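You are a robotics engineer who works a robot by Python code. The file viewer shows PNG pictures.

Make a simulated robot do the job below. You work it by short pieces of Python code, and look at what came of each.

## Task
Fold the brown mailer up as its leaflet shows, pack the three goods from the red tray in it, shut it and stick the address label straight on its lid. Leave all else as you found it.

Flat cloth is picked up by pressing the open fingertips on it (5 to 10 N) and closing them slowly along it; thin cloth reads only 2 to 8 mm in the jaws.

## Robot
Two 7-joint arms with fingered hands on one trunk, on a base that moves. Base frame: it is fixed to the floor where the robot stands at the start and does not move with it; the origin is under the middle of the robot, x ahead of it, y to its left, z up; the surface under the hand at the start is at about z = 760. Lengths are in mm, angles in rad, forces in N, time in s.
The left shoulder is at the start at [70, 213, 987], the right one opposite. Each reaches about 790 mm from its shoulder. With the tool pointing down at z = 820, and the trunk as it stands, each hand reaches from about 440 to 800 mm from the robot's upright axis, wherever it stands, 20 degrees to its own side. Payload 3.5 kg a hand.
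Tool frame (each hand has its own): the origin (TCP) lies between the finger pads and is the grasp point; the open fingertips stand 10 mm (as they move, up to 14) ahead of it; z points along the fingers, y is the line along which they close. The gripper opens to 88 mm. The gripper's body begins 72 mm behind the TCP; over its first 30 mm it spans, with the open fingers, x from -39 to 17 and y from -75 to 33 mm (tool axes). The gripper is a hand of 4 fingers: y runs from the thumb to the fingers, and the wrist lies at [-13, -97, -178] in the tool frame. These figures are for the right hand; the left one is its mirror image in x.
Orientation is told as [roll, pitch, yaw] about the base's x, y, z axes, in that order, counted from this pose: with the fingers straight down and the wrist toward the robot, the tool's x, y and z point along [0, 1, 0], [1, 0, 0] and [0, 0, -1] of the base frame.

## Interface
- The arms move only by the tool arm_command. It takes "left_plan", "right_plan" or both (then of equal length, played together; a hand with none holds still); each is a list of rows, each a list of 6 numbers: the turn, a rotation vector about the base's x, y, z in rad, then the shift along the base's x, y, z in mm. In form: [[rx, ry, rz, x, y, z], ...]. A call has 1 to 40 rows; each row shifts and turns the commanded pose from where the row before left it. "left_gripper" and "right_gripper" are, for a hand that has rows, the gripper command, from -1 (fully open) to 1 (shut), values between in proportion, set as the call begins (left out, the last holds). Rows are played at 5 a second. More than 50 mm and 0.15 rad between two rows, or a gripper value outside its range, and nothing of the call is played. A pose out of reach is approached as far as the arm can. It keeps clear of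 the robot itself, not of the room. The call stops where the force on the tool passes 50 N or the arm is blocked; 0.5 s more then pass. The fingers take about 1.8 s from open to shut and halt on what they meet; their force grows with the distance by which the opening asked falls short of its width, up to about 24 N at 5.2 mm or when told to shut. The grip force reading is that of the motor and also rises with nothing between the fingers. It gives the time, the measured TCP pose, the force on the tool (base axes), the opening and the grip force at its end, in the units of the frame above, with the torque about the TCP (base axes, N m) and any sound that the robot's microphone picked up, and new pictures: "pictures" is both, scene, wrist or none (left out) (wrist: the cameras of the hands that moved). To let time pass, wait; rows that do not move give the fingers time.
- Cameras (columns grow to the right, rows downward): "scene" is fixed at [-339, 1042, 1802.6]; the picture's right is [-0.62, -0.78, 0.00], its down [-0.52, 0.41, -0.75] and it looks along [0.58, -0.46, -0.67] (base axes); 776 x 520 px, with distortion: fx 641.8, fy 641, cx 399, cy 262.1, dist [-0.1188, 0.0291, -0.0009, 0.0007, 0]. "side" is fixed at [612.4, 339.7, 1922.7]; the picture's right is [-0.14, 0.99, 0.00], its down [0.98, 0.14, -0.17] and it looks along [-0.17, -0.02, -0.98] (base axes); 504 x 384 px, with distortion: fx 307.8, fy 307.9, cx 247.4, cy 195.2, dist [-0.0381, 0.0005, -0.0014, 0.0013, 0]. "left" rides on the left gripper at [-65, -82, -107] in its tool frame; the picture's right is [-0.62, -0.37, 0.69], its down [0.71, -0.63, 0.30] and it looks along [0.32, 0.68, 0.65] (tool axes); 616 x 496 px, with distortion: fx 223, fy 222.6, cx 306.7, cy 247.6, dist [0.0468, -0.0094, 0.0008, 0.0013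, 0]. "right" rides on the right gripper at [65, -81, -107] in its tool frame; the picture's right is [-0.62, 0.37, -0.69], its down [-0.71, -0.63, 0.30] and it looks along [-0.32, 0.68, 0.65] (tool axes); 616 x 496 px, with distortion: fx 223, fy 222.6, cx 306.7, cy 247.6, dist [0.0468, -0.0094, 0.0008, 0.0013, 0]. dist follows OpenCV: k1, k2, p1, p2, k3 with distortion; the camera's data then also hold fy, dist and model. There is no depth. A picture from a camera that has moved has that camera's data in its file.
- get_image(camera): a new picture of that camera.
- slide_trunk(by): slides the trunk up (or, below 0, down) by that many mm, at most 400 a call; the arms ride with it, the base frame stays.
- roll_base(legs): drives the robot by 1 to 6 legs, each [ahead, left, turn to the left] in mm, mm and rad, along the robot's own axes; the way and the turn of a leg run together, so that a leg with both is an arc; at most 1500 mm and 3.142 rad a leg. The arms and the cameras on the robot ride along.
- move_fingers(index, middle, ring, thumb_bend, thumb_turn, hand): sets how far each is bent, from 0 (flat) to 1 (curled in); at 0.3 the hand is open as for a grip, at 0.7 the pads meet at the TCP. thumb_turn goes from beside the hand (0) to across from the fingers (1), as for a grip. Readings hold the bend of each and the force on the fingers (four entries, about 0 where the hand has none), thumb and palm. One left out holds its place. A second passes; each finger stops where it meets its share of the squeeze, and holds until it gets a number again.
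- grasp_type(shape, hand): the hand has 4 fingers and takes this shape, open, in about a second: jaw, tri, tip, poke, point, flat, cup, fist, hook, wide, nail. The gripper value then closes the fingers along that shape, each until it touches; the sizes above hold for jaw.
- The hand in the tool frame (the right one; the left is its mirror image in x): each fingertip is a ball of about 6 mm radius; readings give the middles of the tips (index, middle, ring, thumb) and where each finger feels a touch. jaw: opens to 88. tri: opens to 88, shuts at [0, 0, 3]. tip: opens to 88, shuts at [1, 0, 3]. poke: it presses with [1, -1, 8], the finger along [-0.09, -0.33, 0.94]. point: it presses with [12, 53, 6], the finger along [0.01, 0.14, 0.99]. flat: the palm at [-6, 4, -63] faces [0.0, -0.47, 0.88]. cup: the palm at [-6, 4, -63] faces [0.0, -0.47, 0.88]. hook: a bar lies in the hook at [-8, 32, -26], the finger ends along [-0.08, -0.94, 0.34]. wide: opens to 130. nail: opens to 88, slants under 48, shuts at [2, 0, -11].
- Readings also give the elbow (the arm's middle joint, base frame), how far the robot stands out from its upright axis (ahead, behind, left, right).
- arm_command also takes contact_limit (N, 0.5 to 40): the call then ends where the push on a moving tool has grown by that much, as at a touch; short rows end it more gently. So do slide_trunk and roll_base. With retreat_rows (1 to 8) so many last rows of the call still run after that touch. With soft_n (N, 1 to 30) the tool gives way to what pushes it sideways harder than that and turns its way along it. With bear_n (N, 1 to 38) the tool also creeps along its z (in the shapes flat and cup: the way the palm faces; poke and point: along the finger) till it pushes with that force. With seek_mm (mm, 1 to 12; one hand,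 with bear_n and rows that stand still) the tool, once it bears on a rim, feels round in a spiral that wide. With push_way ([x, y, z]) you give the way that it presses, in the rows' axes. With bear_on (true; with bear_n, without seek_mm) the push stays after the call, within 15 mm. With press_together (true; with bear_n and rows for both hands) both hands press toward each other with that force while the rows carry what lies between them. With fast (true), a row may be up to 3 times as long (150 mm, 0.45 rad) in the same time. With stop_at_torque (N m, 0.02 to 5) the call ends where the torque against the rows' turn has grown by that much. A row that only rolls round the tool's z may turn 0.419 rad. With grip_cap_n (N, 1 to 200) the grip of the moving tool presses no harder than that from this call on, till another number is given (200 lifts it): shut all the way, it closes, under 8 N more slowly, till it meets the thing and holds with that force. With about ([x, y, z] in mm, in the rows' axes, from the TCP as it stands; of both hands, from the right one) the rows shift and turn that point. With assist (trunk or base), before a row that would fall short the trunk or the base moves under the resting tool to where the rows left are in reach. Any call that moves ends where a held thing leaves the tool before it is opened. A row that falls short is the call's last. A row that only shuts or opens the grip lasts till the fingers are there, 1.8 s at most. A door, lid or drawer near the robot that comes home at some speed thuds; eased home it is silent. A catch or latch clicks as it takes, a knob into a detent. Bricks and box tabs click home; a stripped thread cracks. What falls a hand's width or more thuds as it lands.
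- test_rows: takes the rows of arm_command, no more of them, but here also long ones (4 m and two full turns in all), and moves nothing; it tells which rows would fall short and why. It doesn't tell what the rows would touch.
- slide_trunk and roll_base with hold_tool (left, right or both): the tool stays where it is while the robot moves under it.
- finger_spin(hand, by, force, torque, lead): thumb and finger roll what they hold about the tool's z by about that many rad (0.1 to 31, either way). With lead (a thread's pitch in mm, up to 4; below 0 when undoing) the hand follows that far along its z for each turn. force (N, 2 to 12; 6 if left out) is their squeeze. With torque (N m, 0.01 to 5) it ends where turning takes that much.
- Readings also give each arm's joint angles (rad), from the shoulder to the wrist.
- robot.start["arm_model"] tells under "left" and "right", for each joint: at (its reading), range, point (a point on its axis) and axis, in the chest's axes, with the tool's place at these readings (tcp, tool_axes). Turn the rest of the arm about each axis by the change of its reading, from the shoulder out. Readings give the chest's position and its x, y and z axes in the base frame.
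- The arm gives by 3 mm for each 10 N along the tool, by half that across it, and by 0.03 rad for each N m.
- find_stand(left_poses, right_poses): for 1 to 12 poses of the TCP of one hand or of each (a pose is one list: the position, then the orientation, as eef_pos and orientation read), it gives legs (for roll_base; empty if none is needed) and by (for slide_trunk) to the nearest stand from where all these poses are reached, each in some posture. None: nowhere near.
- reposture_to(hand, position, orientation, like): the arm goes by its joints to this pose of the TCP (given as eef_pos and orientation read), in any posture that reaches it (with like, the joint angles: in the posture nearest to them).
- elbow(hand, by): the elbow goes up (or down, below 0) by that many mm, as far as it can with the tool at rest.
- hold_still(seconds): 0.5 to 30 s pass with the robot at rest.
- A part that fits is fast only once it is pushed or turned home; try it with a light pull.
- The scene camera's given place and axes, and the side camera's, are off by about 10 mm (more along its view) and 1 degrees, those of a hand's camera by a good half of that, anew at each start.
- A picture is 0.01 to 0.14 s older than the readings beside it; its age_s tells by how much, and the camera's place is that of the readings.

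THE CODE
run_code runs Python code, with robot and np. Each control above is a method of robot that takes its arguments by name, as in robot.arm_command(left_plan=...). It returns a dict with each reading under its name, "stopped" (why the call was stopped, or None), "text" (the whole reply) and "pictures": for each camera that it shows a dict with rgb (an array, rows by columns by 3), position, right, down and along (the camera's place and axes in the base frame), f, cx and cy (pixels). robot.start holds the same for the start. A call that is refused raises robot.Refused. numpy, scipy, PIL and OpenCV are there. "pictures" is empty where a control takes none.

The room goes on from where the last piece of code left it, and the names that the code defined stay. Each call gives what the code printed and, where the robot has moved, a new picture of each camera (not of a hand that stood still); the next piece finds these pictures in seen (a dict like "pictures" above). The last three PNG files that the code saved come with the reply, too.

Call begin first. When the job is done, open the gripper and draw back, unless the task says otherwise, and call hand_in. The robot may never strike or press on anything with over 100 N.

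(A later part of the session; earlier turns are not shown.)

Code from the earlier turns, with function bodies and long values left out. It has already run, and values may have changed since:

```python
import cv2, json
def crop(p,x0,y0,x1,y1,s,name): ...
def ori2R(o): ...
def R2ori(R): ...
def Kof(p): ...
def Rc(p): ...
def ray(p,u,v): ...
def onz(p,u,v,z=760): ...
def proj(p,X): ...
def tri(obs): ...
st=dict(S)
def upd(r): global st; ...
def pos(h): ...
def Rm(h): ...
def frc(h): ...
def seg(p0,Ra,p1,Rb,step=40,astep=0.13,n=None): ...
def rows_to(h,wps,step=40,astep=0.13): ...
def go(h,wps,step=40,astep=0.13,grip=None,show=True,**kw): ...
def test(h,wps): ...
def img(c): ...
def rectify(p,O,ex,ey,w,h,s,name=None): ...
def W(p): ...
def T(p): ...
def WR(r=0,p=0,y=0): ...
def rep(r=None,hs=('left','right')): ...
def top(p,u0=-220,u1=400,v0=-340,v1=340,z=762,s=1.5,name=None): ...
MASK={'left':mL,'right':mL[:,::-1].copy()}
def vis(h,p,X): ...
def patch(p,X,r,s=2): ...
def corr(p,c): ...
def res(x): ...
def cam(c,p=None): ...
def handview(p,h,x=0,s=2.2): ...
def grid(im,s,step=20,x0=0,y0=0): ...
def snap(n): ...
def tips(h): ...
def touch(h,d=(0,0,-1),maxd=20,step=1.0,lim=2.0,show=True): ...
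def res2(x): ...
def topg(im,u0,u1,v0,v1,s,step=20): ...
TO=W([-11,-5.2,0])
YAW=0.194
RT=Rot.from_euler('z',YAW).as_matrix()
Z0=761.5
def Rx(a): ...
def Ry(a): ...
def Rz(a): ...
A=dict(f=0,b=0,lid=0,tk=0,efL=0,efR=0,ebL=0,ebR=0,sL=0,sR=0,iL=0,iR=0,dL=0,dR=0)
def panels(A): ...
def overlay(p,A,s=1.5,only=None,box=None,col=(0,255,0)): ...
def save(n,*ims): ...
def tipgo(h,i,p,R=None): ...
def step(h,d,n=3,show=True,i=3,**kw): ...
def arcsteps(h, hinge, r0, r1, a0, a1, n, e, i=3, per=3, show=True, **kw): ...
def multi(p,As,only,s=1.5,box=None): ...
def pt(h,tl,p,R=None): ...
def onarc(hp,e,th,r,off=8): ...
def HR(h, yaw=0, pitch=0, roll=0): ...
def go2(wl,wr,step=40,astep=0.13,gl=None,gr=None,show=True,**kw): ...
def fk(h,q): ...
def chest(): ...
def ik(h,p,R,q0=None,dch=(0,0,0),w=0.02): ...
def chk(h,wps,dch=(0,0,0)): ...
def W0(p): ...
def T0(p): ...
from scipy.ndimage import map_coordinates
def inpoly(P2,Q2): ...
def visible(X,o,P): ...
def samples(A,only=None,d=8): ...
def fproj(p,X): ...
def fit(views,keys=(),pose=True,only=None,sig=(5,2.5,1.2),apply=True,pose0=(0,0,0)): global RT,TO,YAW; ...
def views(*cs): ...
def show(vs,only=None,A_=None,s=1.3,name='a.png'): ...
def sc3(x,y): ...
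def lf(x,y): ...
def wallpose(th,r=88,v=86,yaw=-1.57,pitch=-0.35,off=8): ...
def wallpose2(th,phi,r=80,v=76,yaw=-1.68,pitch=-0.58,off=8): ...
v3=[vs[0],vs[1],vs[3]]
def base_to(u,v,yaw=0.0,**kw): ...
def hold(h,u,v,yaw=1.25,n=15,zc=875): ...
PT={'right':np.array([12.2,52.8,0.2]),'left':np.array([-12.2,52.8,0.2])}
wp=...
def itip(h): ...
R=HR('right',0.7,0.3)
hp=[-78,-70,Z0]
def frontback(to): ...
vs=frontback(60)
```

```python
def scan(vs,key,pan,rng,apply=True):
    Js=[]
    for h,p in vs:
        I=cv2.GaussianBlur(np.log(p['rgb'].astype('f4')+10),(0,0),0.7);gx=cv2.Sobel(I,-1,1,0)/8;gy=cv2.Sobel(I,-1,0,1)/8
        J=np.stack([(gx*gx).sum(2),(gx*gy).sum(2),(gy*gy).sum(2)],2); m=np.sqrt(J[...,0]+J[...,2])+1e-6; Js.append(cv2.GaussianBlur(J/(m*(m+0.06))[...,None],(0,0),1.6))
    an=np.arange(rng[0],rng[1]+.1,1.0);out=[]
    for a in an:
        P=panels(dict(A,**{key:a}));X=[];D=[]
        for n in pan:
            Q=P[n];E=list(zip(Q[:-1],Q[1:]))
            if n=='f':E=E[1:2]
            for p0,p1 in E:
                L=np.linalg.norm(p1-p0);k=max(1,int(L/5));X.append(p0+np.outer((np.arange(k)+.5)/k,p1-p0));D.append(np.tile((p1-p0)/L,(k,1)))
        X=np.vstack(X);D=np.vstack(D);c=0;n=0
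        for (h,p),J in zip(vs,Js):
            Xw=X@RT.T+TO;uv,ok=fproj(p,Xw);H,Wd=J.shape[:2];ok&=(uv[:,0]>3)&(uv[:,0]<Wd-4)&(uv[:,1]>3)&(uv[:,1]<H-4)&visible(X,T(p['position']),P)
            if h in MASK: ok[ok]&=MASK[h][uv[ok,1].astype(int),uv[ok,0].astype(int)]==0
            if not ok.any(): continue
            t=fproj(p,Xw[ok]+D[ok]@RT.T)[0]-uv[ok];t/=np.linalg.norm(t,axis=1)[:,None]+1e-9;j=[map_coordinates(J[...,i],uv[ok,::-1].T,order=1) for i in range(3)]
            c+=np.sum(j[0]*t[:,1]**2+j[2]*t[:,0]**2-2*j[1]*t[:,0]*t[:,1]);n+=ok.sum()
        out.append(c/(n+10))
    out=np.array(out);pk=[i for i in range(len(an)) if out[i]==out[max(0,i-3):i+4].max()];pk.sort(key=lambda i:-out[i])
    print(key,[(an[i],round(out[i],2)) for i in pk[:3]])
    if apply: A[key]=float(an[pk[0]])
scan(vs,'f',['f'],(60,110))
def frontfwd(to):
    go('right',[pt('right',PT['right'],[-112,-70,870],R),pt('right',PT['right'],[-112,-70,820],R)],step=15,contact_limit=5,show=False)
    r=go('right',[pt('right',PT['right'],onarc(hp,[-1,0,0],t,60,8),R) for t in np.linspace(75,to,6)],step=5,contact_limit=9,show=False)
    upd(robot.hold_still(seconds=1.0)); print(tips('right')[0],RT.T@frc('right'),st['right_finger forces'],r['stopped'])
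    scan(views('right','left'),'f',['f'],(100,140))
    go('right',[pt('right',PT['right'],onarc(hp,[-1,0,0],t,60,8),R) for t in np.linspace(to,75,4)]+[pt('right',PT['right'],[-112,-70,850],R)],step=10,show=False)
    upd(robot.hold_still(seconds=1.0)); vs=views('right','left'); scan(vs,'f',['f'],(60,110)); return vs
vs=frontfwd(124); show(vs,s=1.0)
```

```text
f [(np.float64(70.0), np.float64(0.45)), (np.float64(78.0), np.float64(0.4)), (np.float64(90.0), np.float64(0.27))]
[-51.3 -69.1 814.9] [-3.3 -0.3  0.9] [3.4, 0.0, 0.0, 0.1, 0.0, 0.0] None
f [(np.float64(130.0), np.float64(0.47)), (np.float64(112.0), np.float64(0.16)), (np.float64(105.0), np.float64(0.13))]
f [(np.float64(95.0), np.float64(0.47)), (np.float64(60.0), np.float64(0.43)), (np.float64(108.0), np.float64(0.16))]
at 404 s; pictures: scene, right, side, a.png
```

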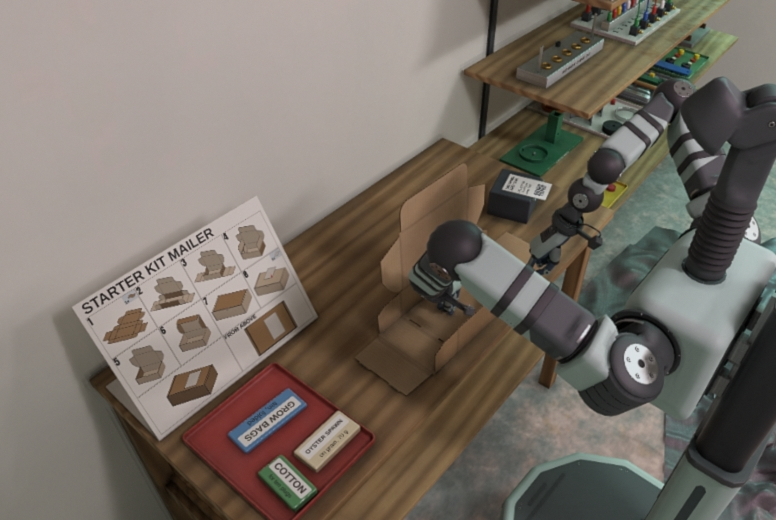

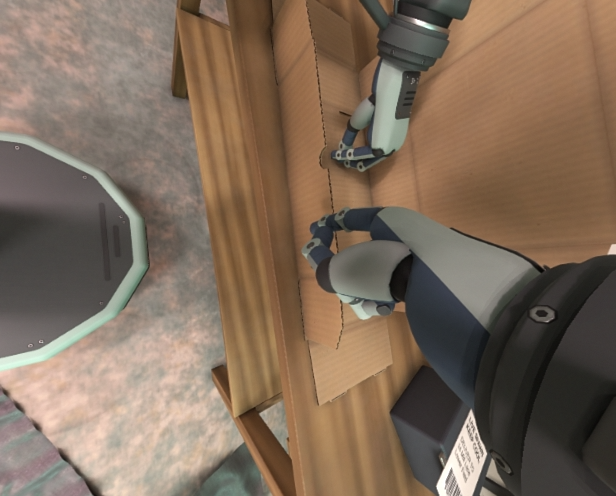

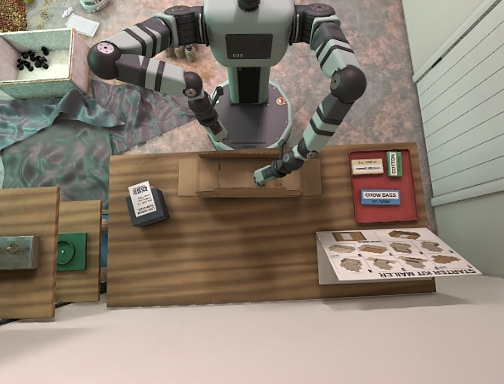

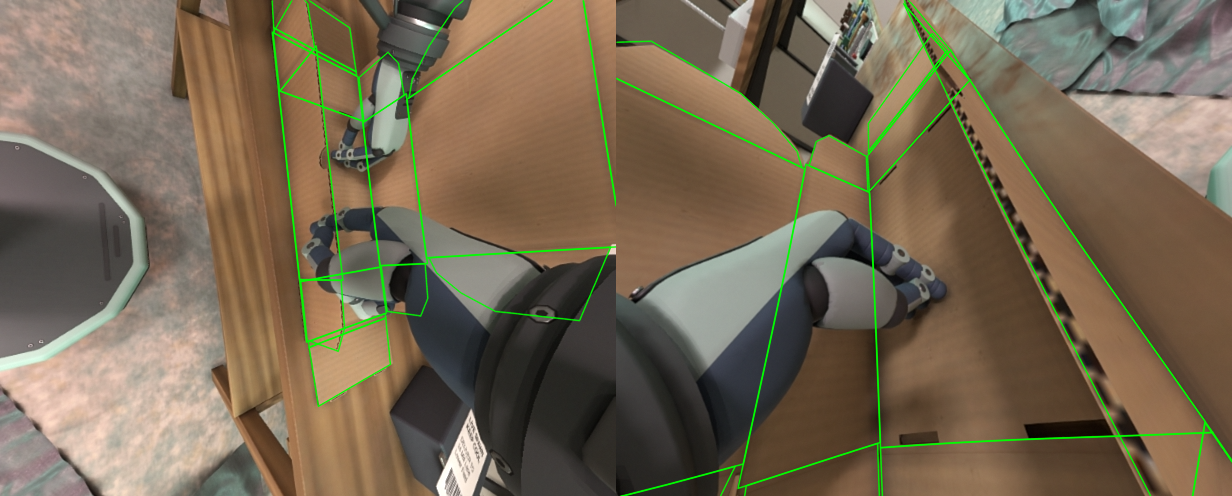

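```python
def frontback(to):
    go('right',[pt('right',PT['right'],[-112,-70,855],R),pt('right',PT['right'],[-52,-70,855],R),pt('right',PT['right'],[-54,-70,822],R)],step=12,contact_limit=5,show=False)
    r=go('right',[pt('right',PT['right'],onarc(hp,[-1,0,0],t,61,-8),R) for t in np.linspace(95,to,5)],step=5,contact_limit=9,show=False)
    upd(robot.hold_still(seconds=1.0)); print(tips('right')[0],RT.T@frc('right'),st['right_finger forces'],r['stopped'])
    go('right',[pt('right',PT['right'],onarc(hp,[-1,0,0],t,61,-8),R) for t in np.linspace(to,102,4)]+[pt('right',PT['right'],[-52,-70,855],R),pt('right',PT['right'],[-112,-110,855],R)],step=12,show=False)
    upd(robot.hold_still(seconds=1.0)); vs=views('right','left'); scan(vs,'f',['f'],(78,100)); return vs
vs=frontback(72); show(vs,s=1.0)
```

```text
[-90.3 -68.7 821.6] [ 0.4 -0.2 -0.3] [1.2, 0.0, 0.0, 0.1, 0.0, 0.0] None
f [(np.float64(83.0), np.float64(0.44)), (np.float64(88.0), np.float64(0.23)), (np.float64(100.0), np.float64(0.14))]
at 416 s; pictures: scene, right, side, a.png
```

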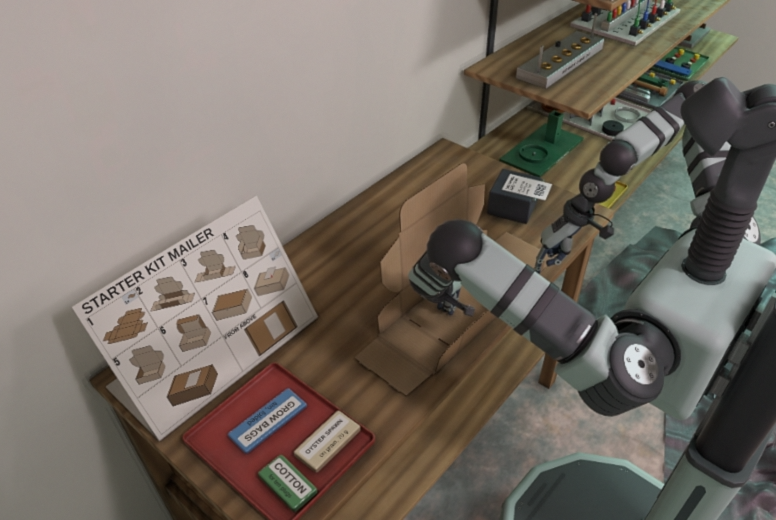

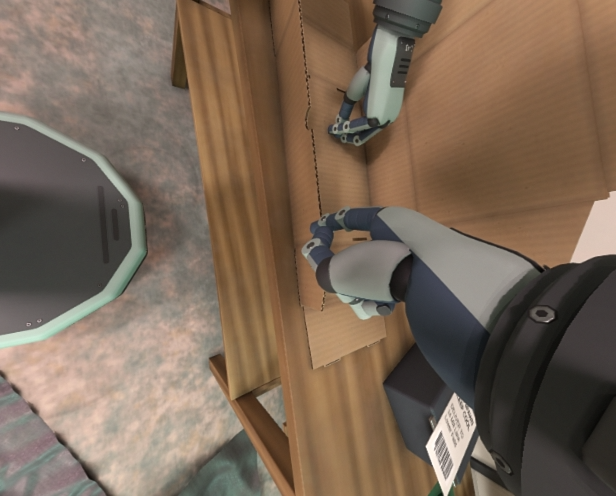

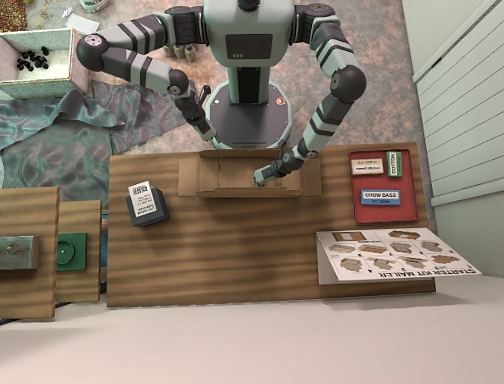

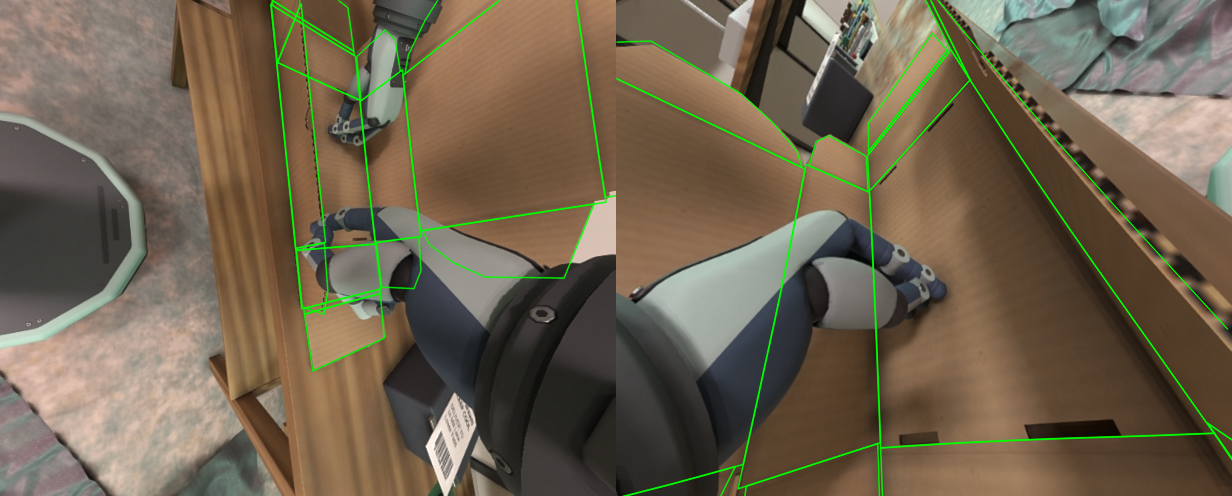

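```python
vs=frontfwd(116); show(vs,s=1.0)
```

```text
[-58.8 -73.2 820.7] [-2.4 -1.6  0.7] [2.3, 0.0, 0.0, 0.0, 0.0, 0.0] None
f [(np.float64(120.0), np.float64(0.51)), (np.float64(108.0), np.float64(0.17)), (np.float64(102.0), np.float64(0.16))]
f [(np.float64(95.0), np.float64(0.49)), (np.float64(60.0), np.float64(0.41)), (np.float64(109.0), np.float64(0.16))]
at 428 s; pictures: scene, right, side, a.png
```

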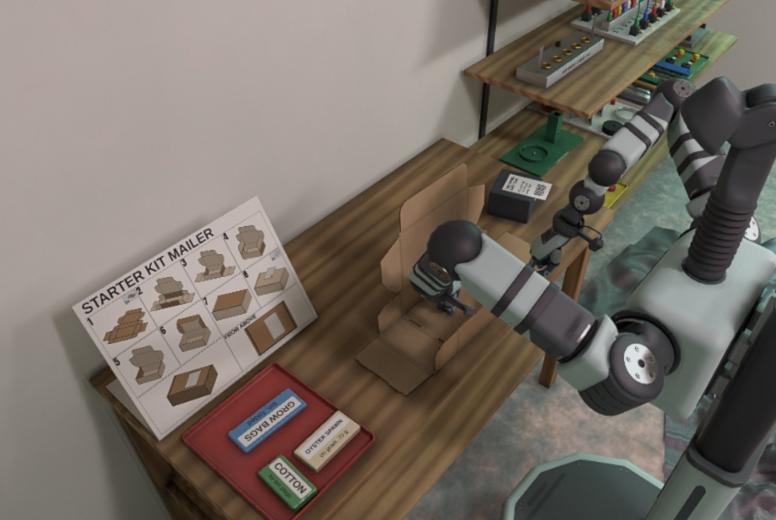

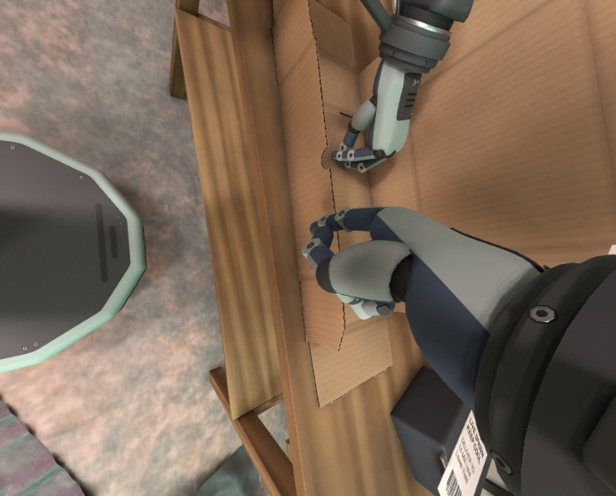

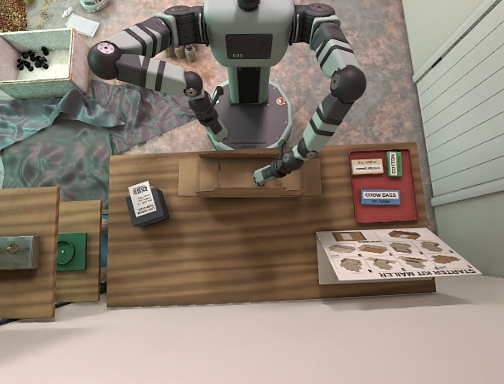

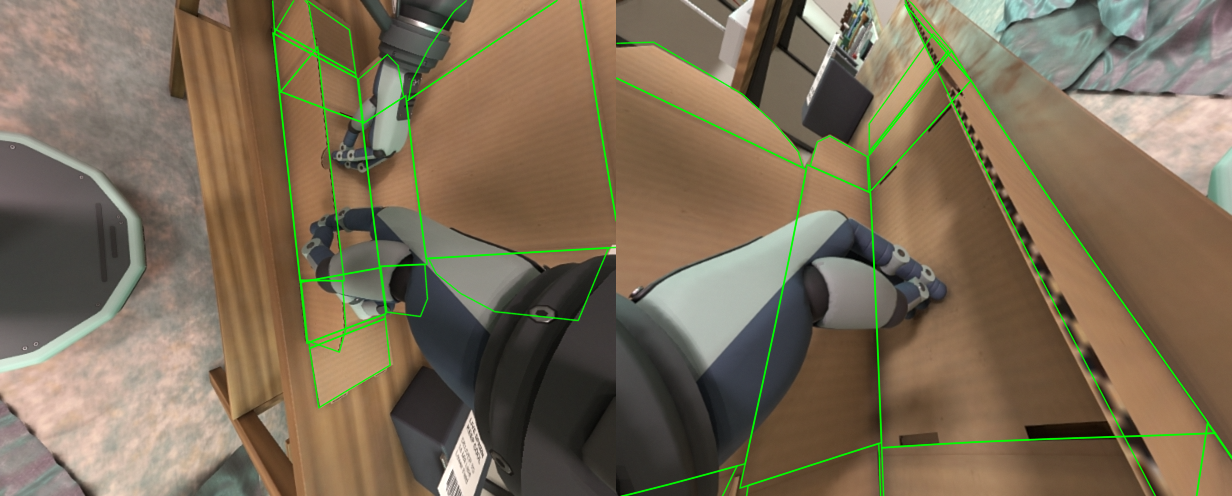

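```python
vs=frontback(82); show(vs,s=1.0)
```

```text
[-76.5 -70.5 824.9] [0.2 0.3 0.1] [0.3, 0.0, 0.1, 0.0, 0.1, 0.0] None
f [(np.float64(87.0), np.float64(0.47)), (np.float64(100.0), np.float64(0.12))]
at 440 s; pictures: scene, right, side, a.png
```

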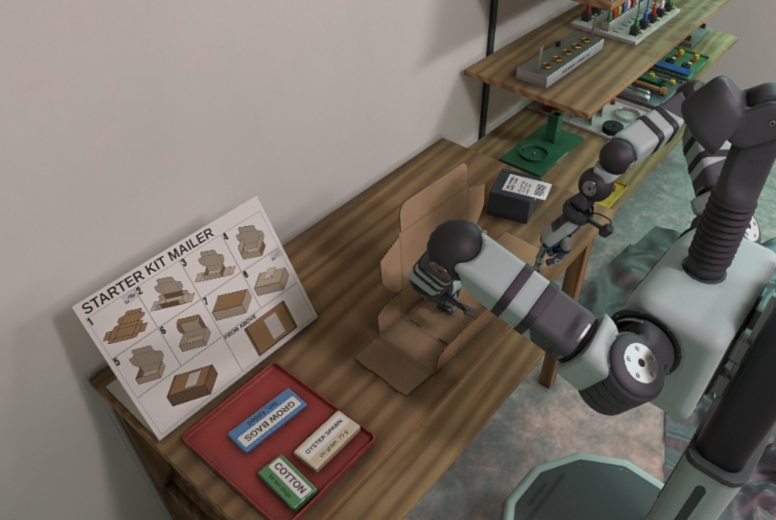

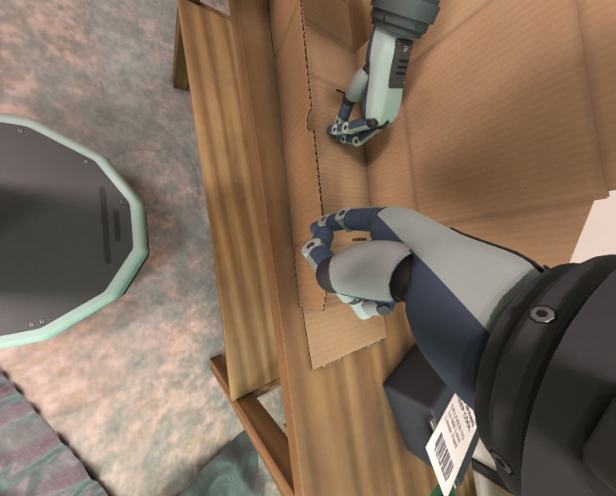

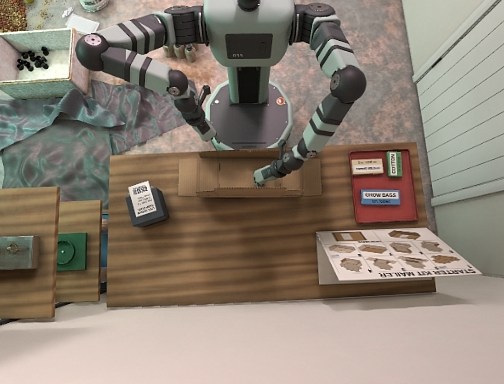

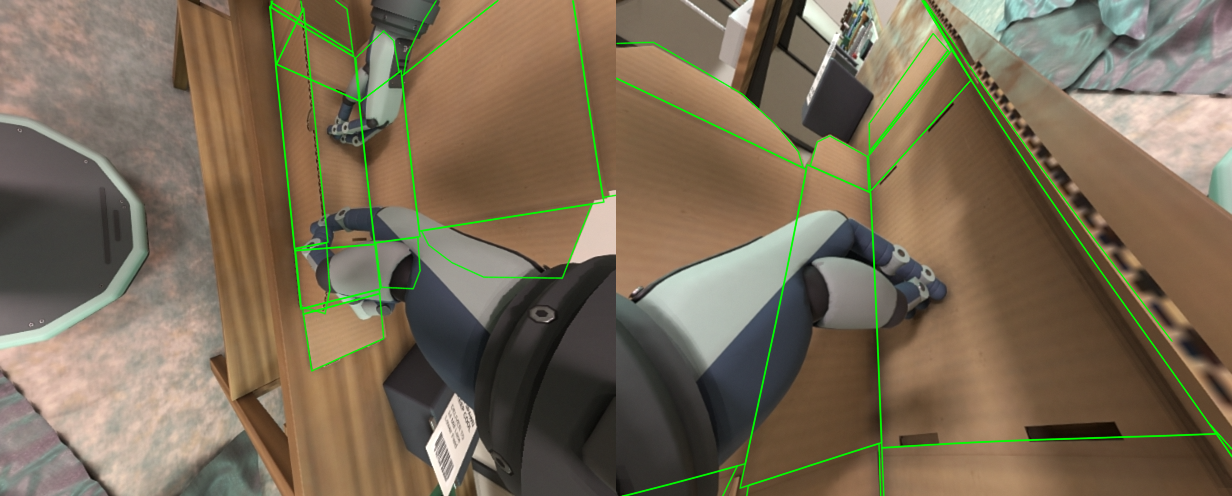

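```python
def earpose(h,front,phi,r=52,off=8,z=807,yaw=None,pitch=-0.45):
    s=1 if h=='left' else -1; f=1 if front else -1; t=np.radians(phi)
    hu=-78-(z-Z0)/np.tan(np.radians(A['f'])) if front else 78+(z-Z0)/np.tan(np.radians(A['b']))
    p=np.array([hu,s*120,z])+r*np.array([f*np.sin(t),s*np.cos(t),0])+off*np.array([-f*np.cos(t),s*np.sin(t),0])
    if yaw is None: yaw=np.interp(phi,[0,60,125],[0.7,0.9,1.4]) if front else np.interp(phi,[0,45,125],[1.57,1.45,1.3])
    return pt(h,PT[h],p,HR(h,-s*yaw,pitch))
def ear(h,front,to=122,start=True):
    key=('ef' if front else 'eb')+('L' if h=='left' else 'R')
    if start: go(h,[earpose(h,front,0,off=22)],step=15,contact_limit=5,show=False)
    for phs in ((0,15,30,45),(60,75,90),(100,110,to)):
        r=go(h,[earpose(h,front,p) for p in phs],step=5,astep=0.06,contact_limit=7,show=False)
        print(phs[-1],tips(h)[0],RT.T@frc(h),st[h+'_finger forces'],r['stopped'])
        if r['stopped']: return
    upd(robot.hold_still(seconds=0.7)); scan(views('right','left'),key,[key],(95,145))
    go(h,[earpose(h,front,p) for p in (110,95,80)]+[earpose(h,front,80,off=45,z=820)],step=10,show=False)
    upd(robot.hold_still(seconds=0.7)); vs=views('right','left','side'); scan(vs,key,[key],(55,115)); return vs
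wp=[pt('right',PT['right'],[-115,-165,850],HR('right',0.7,-0.2)),earpose('right',1,0,off=22)]+[earpose('right',1,p) for p in (0,45,90,122)]
test('right',wp)
go('right',wp[:1],show=False)
vs=ear('right',1)
if vs: show(vs,s=1.0)
```

```text
right hand would fall short: row 1, 2, 3 (row 1: joint 4 at its end (1 is at the shoulder); short by 44.0 mm and 0.349 rad; another posture of the arm reaches the last pose; with assist the robot looks for a place from which the rows are in reach)
right fingertips at the last pose, as now bent (base frame): [[337.0, 200.0, 808.0], [353.0, 125.0, 825.0], [366.0, 120.0, 827.0], [331.0, 166.0, 817.0]]
45 [-105.6 -131.2  850.3] [0.6 0.6 0.2] [0.0, 0.0, 0.1, 0.0, 0.0, 0.1] None
90 [ -43.4 -149.7  820.4] [ 2.  -1.   6.5] [0.0, 0.0, 0.0, 0.0, 6.6, 0.0] stopped in row 21 (right hand): the force on the tool changed by as much as was asked; the commanded pose now lies on the row's line, as far along as the tool got
at 447 s; pictures: scene, right, side
```

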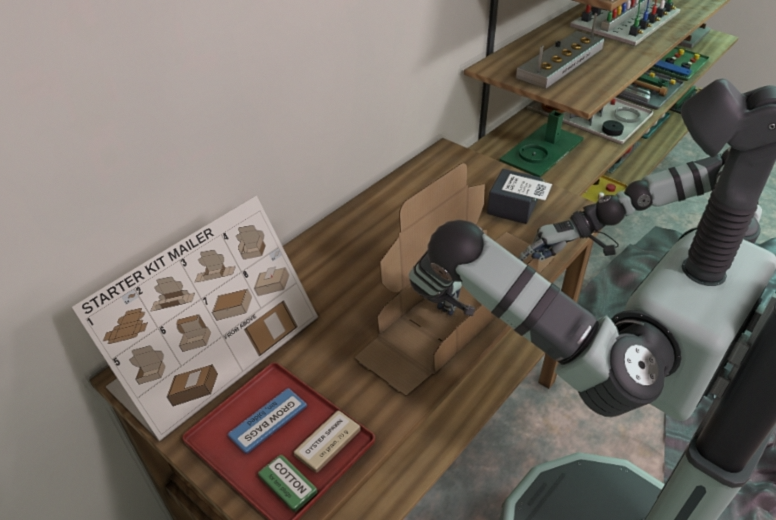

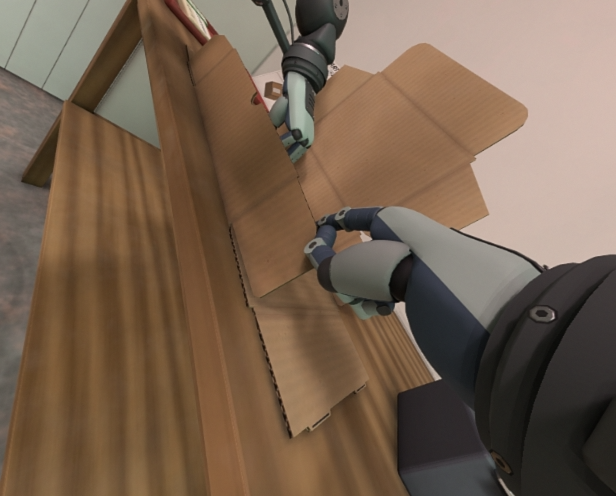

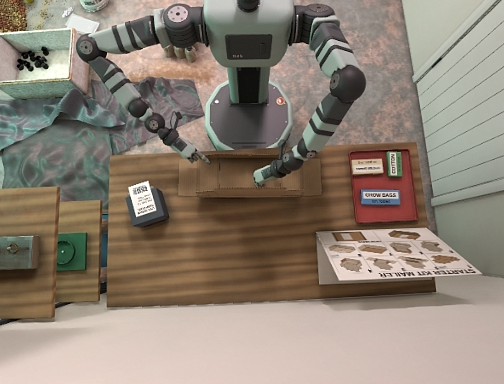

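```python
class Short(Exception): pass
def go(h,wps,step=40,astep=0.13,grip=None,show=True,check=True,**kw):
    rows=rows_to(h,wps,step,astep)
    if check:
        t=robot.test_rows(**{h+'_plan':rows_to(h,wps,60,0.3)[:40]})['text']
        if 'every row is in reach' not in t: raise Short(t.split('\n')[0])
    while rows:
        a={h+'_plan':rows[:40]}; rows=rows[40:]
        if grip is not None: a[h+'_gripper']=grip
        r=upd(robot.arm_command(**a,**kw))
        if 'out of reach' in r['text']: rep(r,(h,)); raise Short('fell short')
        if r['stopped']: break
    if show: rep(r,(h,))
    return r
step('right',[0,-10,40],4,i=0)
vs=views('right','left','side'); scan(vs,'efR',['efR'],(-10,70)); scan(vs,'f',['f'],(78,100))
def earpose(h,front,phi,r=52,off=8,z=807,yaw=None,pitch=-0.4):
    s=1 if h=='left' else -1; f=1 if front else -1; t=np.radians(phi)
    hu=-78-(z-Z0)/np.tan(np.radians(A['f'])) if front else 78+(z-Z0)/np.tan(np.radians(A['b']))
    p=np.array([hu,s*120,z])+r*np.array([f*np.sin(t),s*np.cos(t),0])+off*np.array([-f*np.cos(t),s*np.sin(t),0])
    if yaw is None: yaw=np.interp(phi,[0,60,125],[1.25,1.25,1.45]) if front else np.interp(phi,[0,45,125],[1.57,1.45,1.3])
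    return pt(h,PT[h],p,HR(h,-s*yaw,pitch))
wp=[earpose('right',1,0,off=22,z=860),earpose('right',1,0,off=22)]+[earpose('right',1,p) for p in (0,45,90,122)]
test('right',wp); print(st['right_joint angles'])
```

```text
[ -45.5 -160.7  856.3] F [-0.5 -0.1  0. ] [0.0, 0.0, 0.0, 0.0, 0.1, 0.0] None 
efR [(np.float64(0.0), np.float64(0.38))]
f [(np.float64(95.0), np.float64(0.55)), (np.float64(78.0), np.float64(0.29))]
every row is in reach
right fingertips at the last pose, as now bent (base frame): [[343.0, 201.0, 809.0], [364.0, 129.0, 830.0], [377.0, 124.0, 833.0], [340.0, 167.0, 818.0]]
[1.73, 1.51, 1.107, 2.238, 0.298, -0.058, -1.81]
at 448 s; pictures: scene, right, side
```

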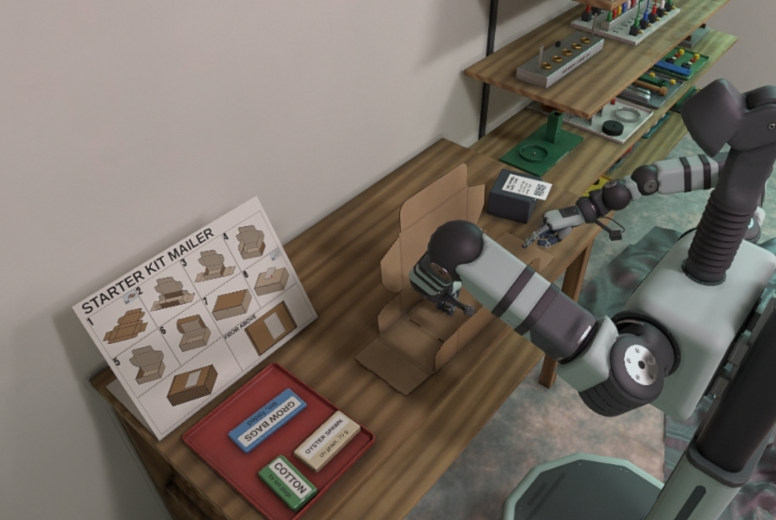

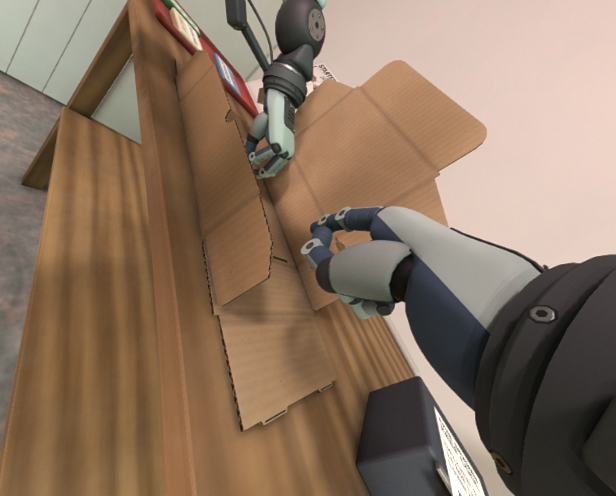

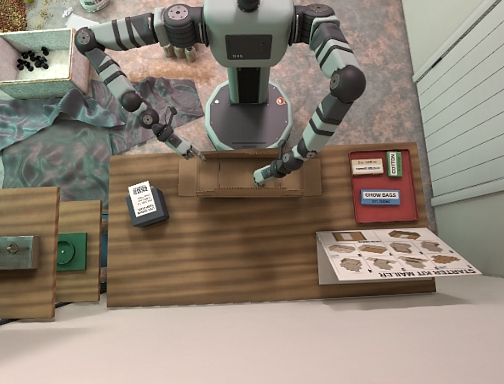

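```python
go('right',[earpose('right',1,0,off=25,z=862)],step=20,show=False)
vs=ear('right',1)
if vs: scan(vs,'f',['f'],(78,105)); show(vs,s=1.0)
```

```text
45 [ -52.7 -170.1  806.8] [-5.6 -2.5  0.1] [5.0, 0.0, 0.0, 0.1, 0.0, 0.1] stopped in row 13 (right hand): the force on the tool changed by as much as was asked; the commanded pose now lies on the row's line, as far along as the tool got
at 456 s; pictures: scene, right, side
```

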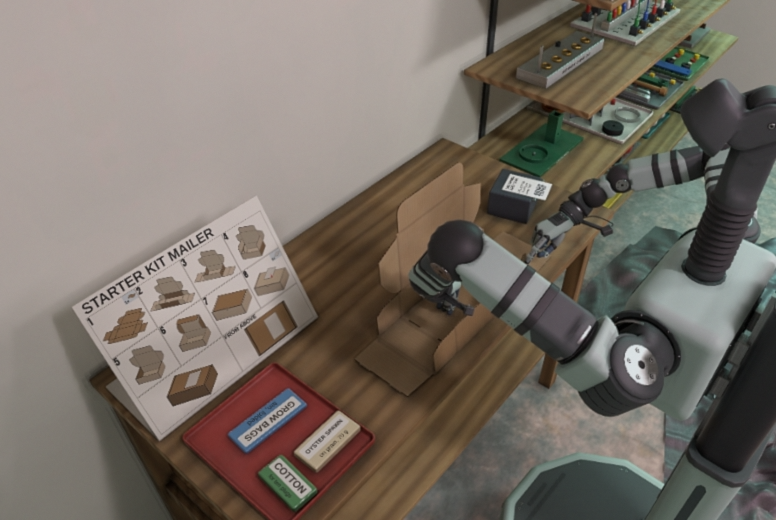

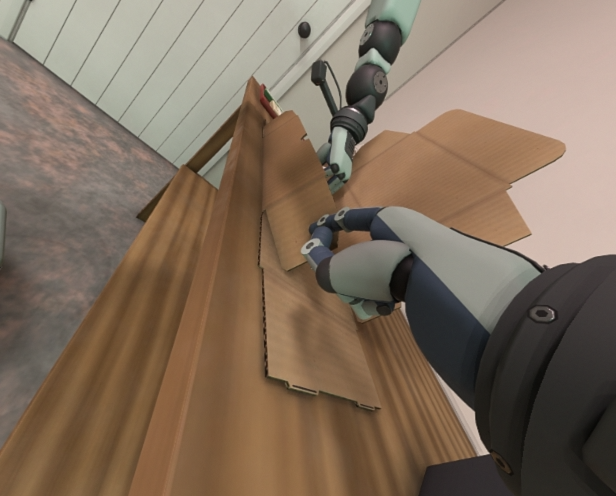

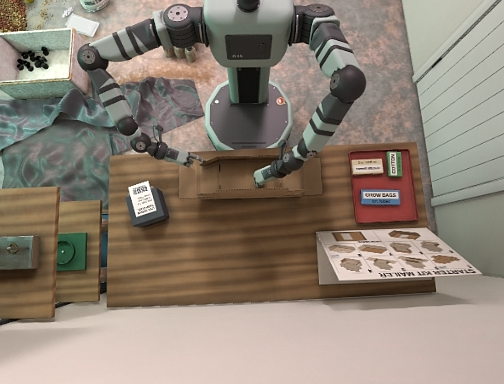

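```python
step('right',[-20,-3,0],4,i=0); step('right',[-30,-5,10],4,i=0); step('right',[0,0,45],3,i=0)
go('right',[pt('right',PT['right'],[-70,-200,880],HR('right',1.0,0.1))],step=20,show=False)
upd(robot.hold_still(seconds=0.5))
vs=views('right','left','scene'); fit(vs,['b','f','efR'],pose0=(3,0,0.03*150)); scan(vs,'efR',['efR'],(-10,70)); scan(vs,'f',['f'],(78,105)); show(vs,s=1.0); rep()
```

```text
[ -68.9 -168.   808.9] F [-0.4  0.1 -0.2] [0.1, 0.0, 0.1, 0.0, 0.1, 0.0] None 
[-100.1 -175.3  816.2] F [ 0.2 -0.1  0.6] [0.0, 0.0, 0.0, 0.1, 0.1, 0.0] None 
[-102.4 -174.5  862.7] F [-0.5  0.5 -0.3] [0.1, 0.1, 0.0, 0.0, 0.1, 0.1] None 
fit du,dv 3.7 2.3 dyaw 0.023 {'b': 83.9, 'f': 91.8, 'efR': 3.3} score 0.33
box in table frame [-93.3  -5.1] -0.017
efR [(np.float64(4.0), np.float64(0.41)), (np.float64(52.0), np.float64(0.19))]
f [(np.float64(93.0), np.float64(0.39)), (np.float64(78.0), np.float64(0.28))]
left pT [  3.4  44.9 770.6] oT [0.007, -0.017, -1.277] FT [ 3.4 -0.5 14.8] w 0.0 ff [0.0, 17.5, 0.0, 0.0, 0.1, 0.0]
right pT [ -97.1 -252.   885.4] oT [-0.002, 0.096, 0.981] FT [ 0.9 -0.1 -0.5] w 80.4 ff [0.0, 0.0, 0.0, 0.1, 0.1, 0.1]
at 462 s; pictures: scene, right, side, a.png
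```

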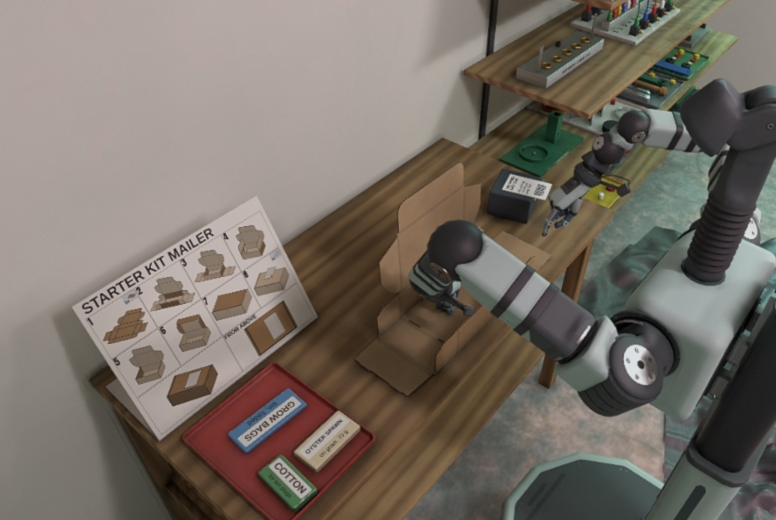

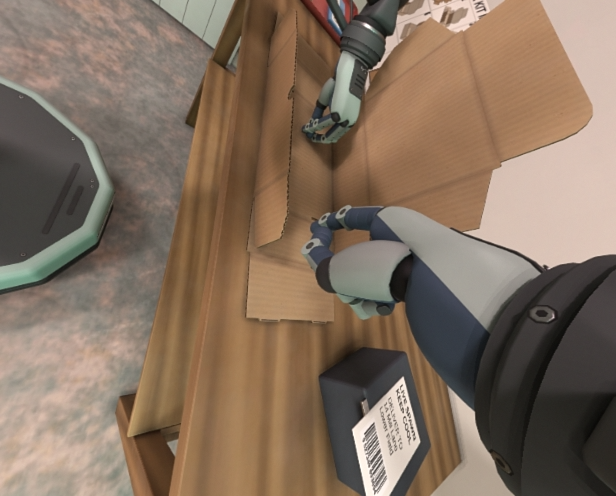

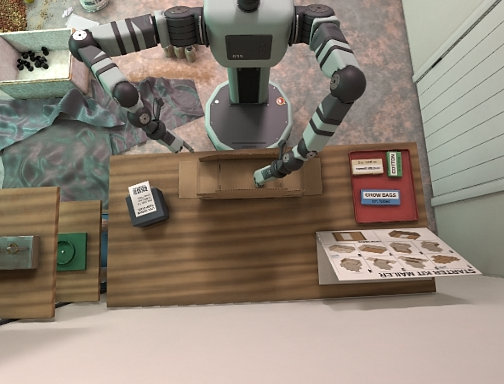

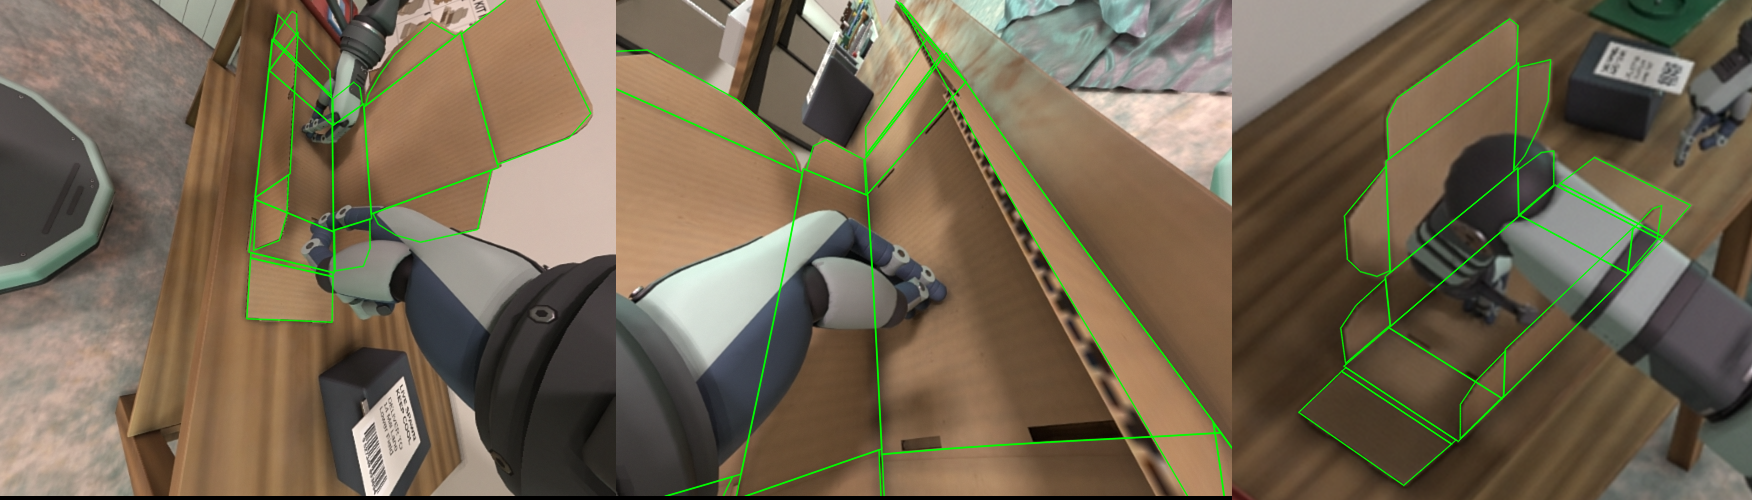

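```python
def nudgefront(h,to=74):
    s=1 if h=='left' else -1; R=HR(h,-s*1.0,0.3); hp=[-78,s*85,Z0]
    go(h,[pt(h,PT[h],[-52,s*85,868],R)],step=25,show=False)
    go(h,[pt(h,PT[h],[-54,s*85,822],R)]+[pt(h,PT[h],onarc(hp,[-1,0,0],t,61,-8),R) for t in np.linspace(95,to,3)],step=6,contact_limit=6,show=False)
    go(h,[pt(h,PT[h],onarc(hp,[-1,0,0],98,61,-8),R),pt(h,PT[h],[-55,s*85,862],R)],step=12,show=False)
    scan(views('right','left'),'f',['f'],(78,100))
def earpose(h,front,phi,r=62,off=8,z=779,yaw=None,pitch=0.0):
    s=1 if h=='left' else -1; f=1 if front else -1; t=np.radians(phi)
    hu=-78-(z-Z0)/np.tan(np.radians(A['f'])) if front else 78+(z-Z0)/np.tan(np.radians(A['b']))
    p=np.array([hu,s*120,z])+r*np.array([f*np.sin(t),s*np.cos(t),0])+off*np.array([-f*np.cos(t),s*np.sin(t),0])
    if yaw is None: yaw=np.interp(phi,[0,60,125],[1.25,1.25,1.45]) if front else np.interp(phi,[0,45,125],[1.6,1.5,1.35])
    return pt(h,PT[h],p,HR(h,-s*yaw,pitch))
def ear(h,front,to=122,start=True):
    key=('ef' if front else 'eb')+('L' if h=='left' else 'R')
    if start: go(h,[earpose(h,front,0,off=22)],step=15,contact_limit=5,show=False)
    for phs in ((0,15,30,45),(60,75,90),(100,110,to)):
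        r=go(h,[earpose(h,front,p) for p in phs],step=5,astep=0.06,contact_limit=6,show=False)
        print(phs[-1],tips(h)[0],RT.T@frc(h),st[h+'_finger forces'],r['stopped'])
        if r['stopped']: return
    upd(robot.hold_still(seconds=0.7)); scan(views('right','left'),key,[key],(95,145))
    go(h,[earpose(h,front,p) for p in (110,95,80)]+[earpose(h,front,80,off=45,z=800)],step=10,show=False)
    upd(robot.hold_still(seconds=0.7)); vs=views('right','left','side'); scan(vs,key,[key],(55,115)); return vs
nudgefront('right')
go('right',[earpose('right',1,0,off=22,z=862)],step=20,show=False)
vs=ear('right',1)
if vs: scan(vs,'f',['f'],(78,105)); show(vs,s=1.0)
```

```text
f [(np.float64(83.0), np.float64(0.4)), (np.float64(91.0), np.float64(0.3)), (np.float64(98.0), np.float64(0.21))]
45 [ -41.4 -168.7  778.9] [-1.6  0.2 -0.4] [1.0, 0.0, 0.0, 0.1, 0.0, 0.0] None
90 [ -17.5 -128.4  778.2] [-0.  -0.6 -0.4] [0.7, 0.1, 0.0, 0.0, 0.1, 0.0] None
122 [-23.9 -94.5 779. ] [ 0.5 -0.8  0. ] [0.8, 0.0, 0.1, 0.2, 0.0, 0.0] None
efR [(np.float64(123.0), np.float64(0.35)), (np.float64(95.0), np.float64(0.24))]
efR [(np.float64(83.0), np.float64(0.45))]
f [(np.float64(88.0), np.float64(0.5)), (np.float64(78.0), np.float64(0.41)), (np.float64(105.0), np.float64(0.37))]
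at 488 s; pictures: scene, right, side, a.png
```

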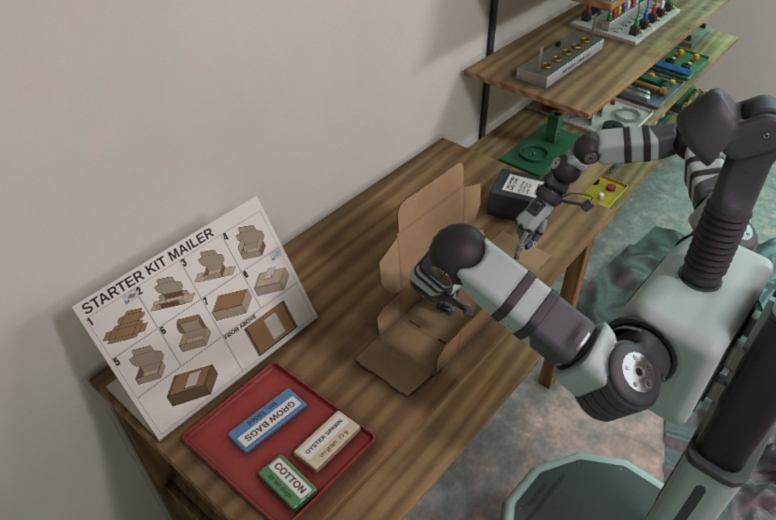

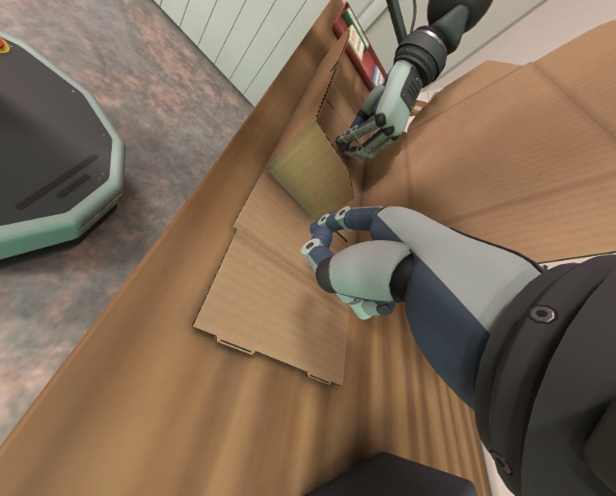

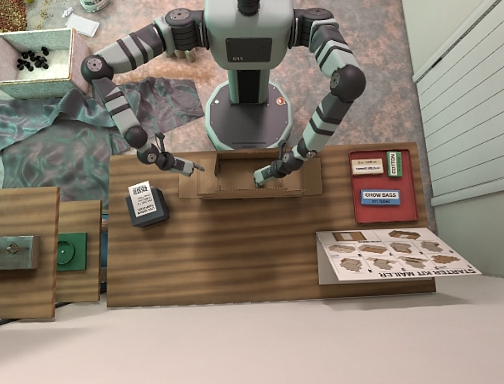

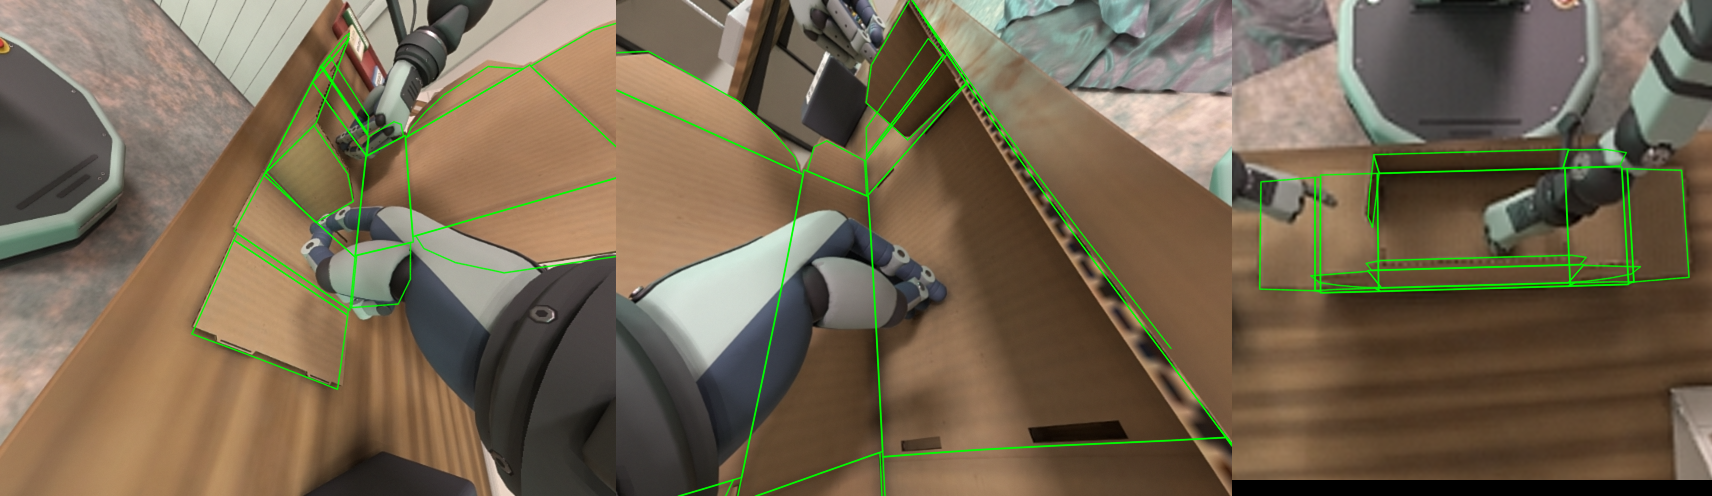

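```python
go('right',[earpose('right',1,82)],step=10,show=False)
go('right',[earpose('right',1,p) for p in (95,110,120,131)],step=5,contact_limit=6,show=False); upd(robot.hold_still(seconds=0.7))
go('right',[earpose('right',1,p) for p in (115,95,80)]+[earpose('right',1,80,off=45,z=795)],step=10,show=False)
scan(views('right','left'),'efR',['efR'],(55,115))
Rb=HR('right',1.6,0.0)
go('right',[pt('right',PT['right'],[20,-214,795],Rb),pt('right',PT['right'],[100,-214,795],Rb)],step=12,contact_limit=4)
vs=ear('right',0,131)
if vs: scan(vs,'b',['b'],(70,105),apply=False); show(vs,s=1.0)
```

```text
efR [(np.float64(93.0), np.float64(0.42))]
right pT [ 115.  -266.4  792.3] oT [0.001, 0.002, 1.604] FT [0.4 0.3 0.5] w 0.0 ff [0.0, 0.0, 0.0, 0.1, 0.0, 0.1]
45 [  40.  -171.6  778.2] [ 1.2 -0.9  1. ] [0.8, 0.1, 0.1, 0.1, 0.1, 0.0] None
90 [  18.6 -127.1  779.7] [-0.  -0.8  0. ] [0.7, 0.1, 0.0, 0.0, 0.1, 0.1] None
131 [ 26.1 -85.6 780.8] [-0.1 -1.6 -0.1] [1.1, 0.0, 0.0, 0.0, 0.0, 0.0] None
ebR [(np.float64(132.0), np.float64(0.45)), (np.float64(143.0), np.float64(0.43)), (np.float64(108.0), np.float64(0.28))]
ebR [(np.float64(93.0), np.float64(0.42)), (np.float64(55.0), np.float64(0.22))]
b [(np.float64(81.0), np.float64(0.42))]
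at 519 s; pictures: scene, right, side, a.png
```

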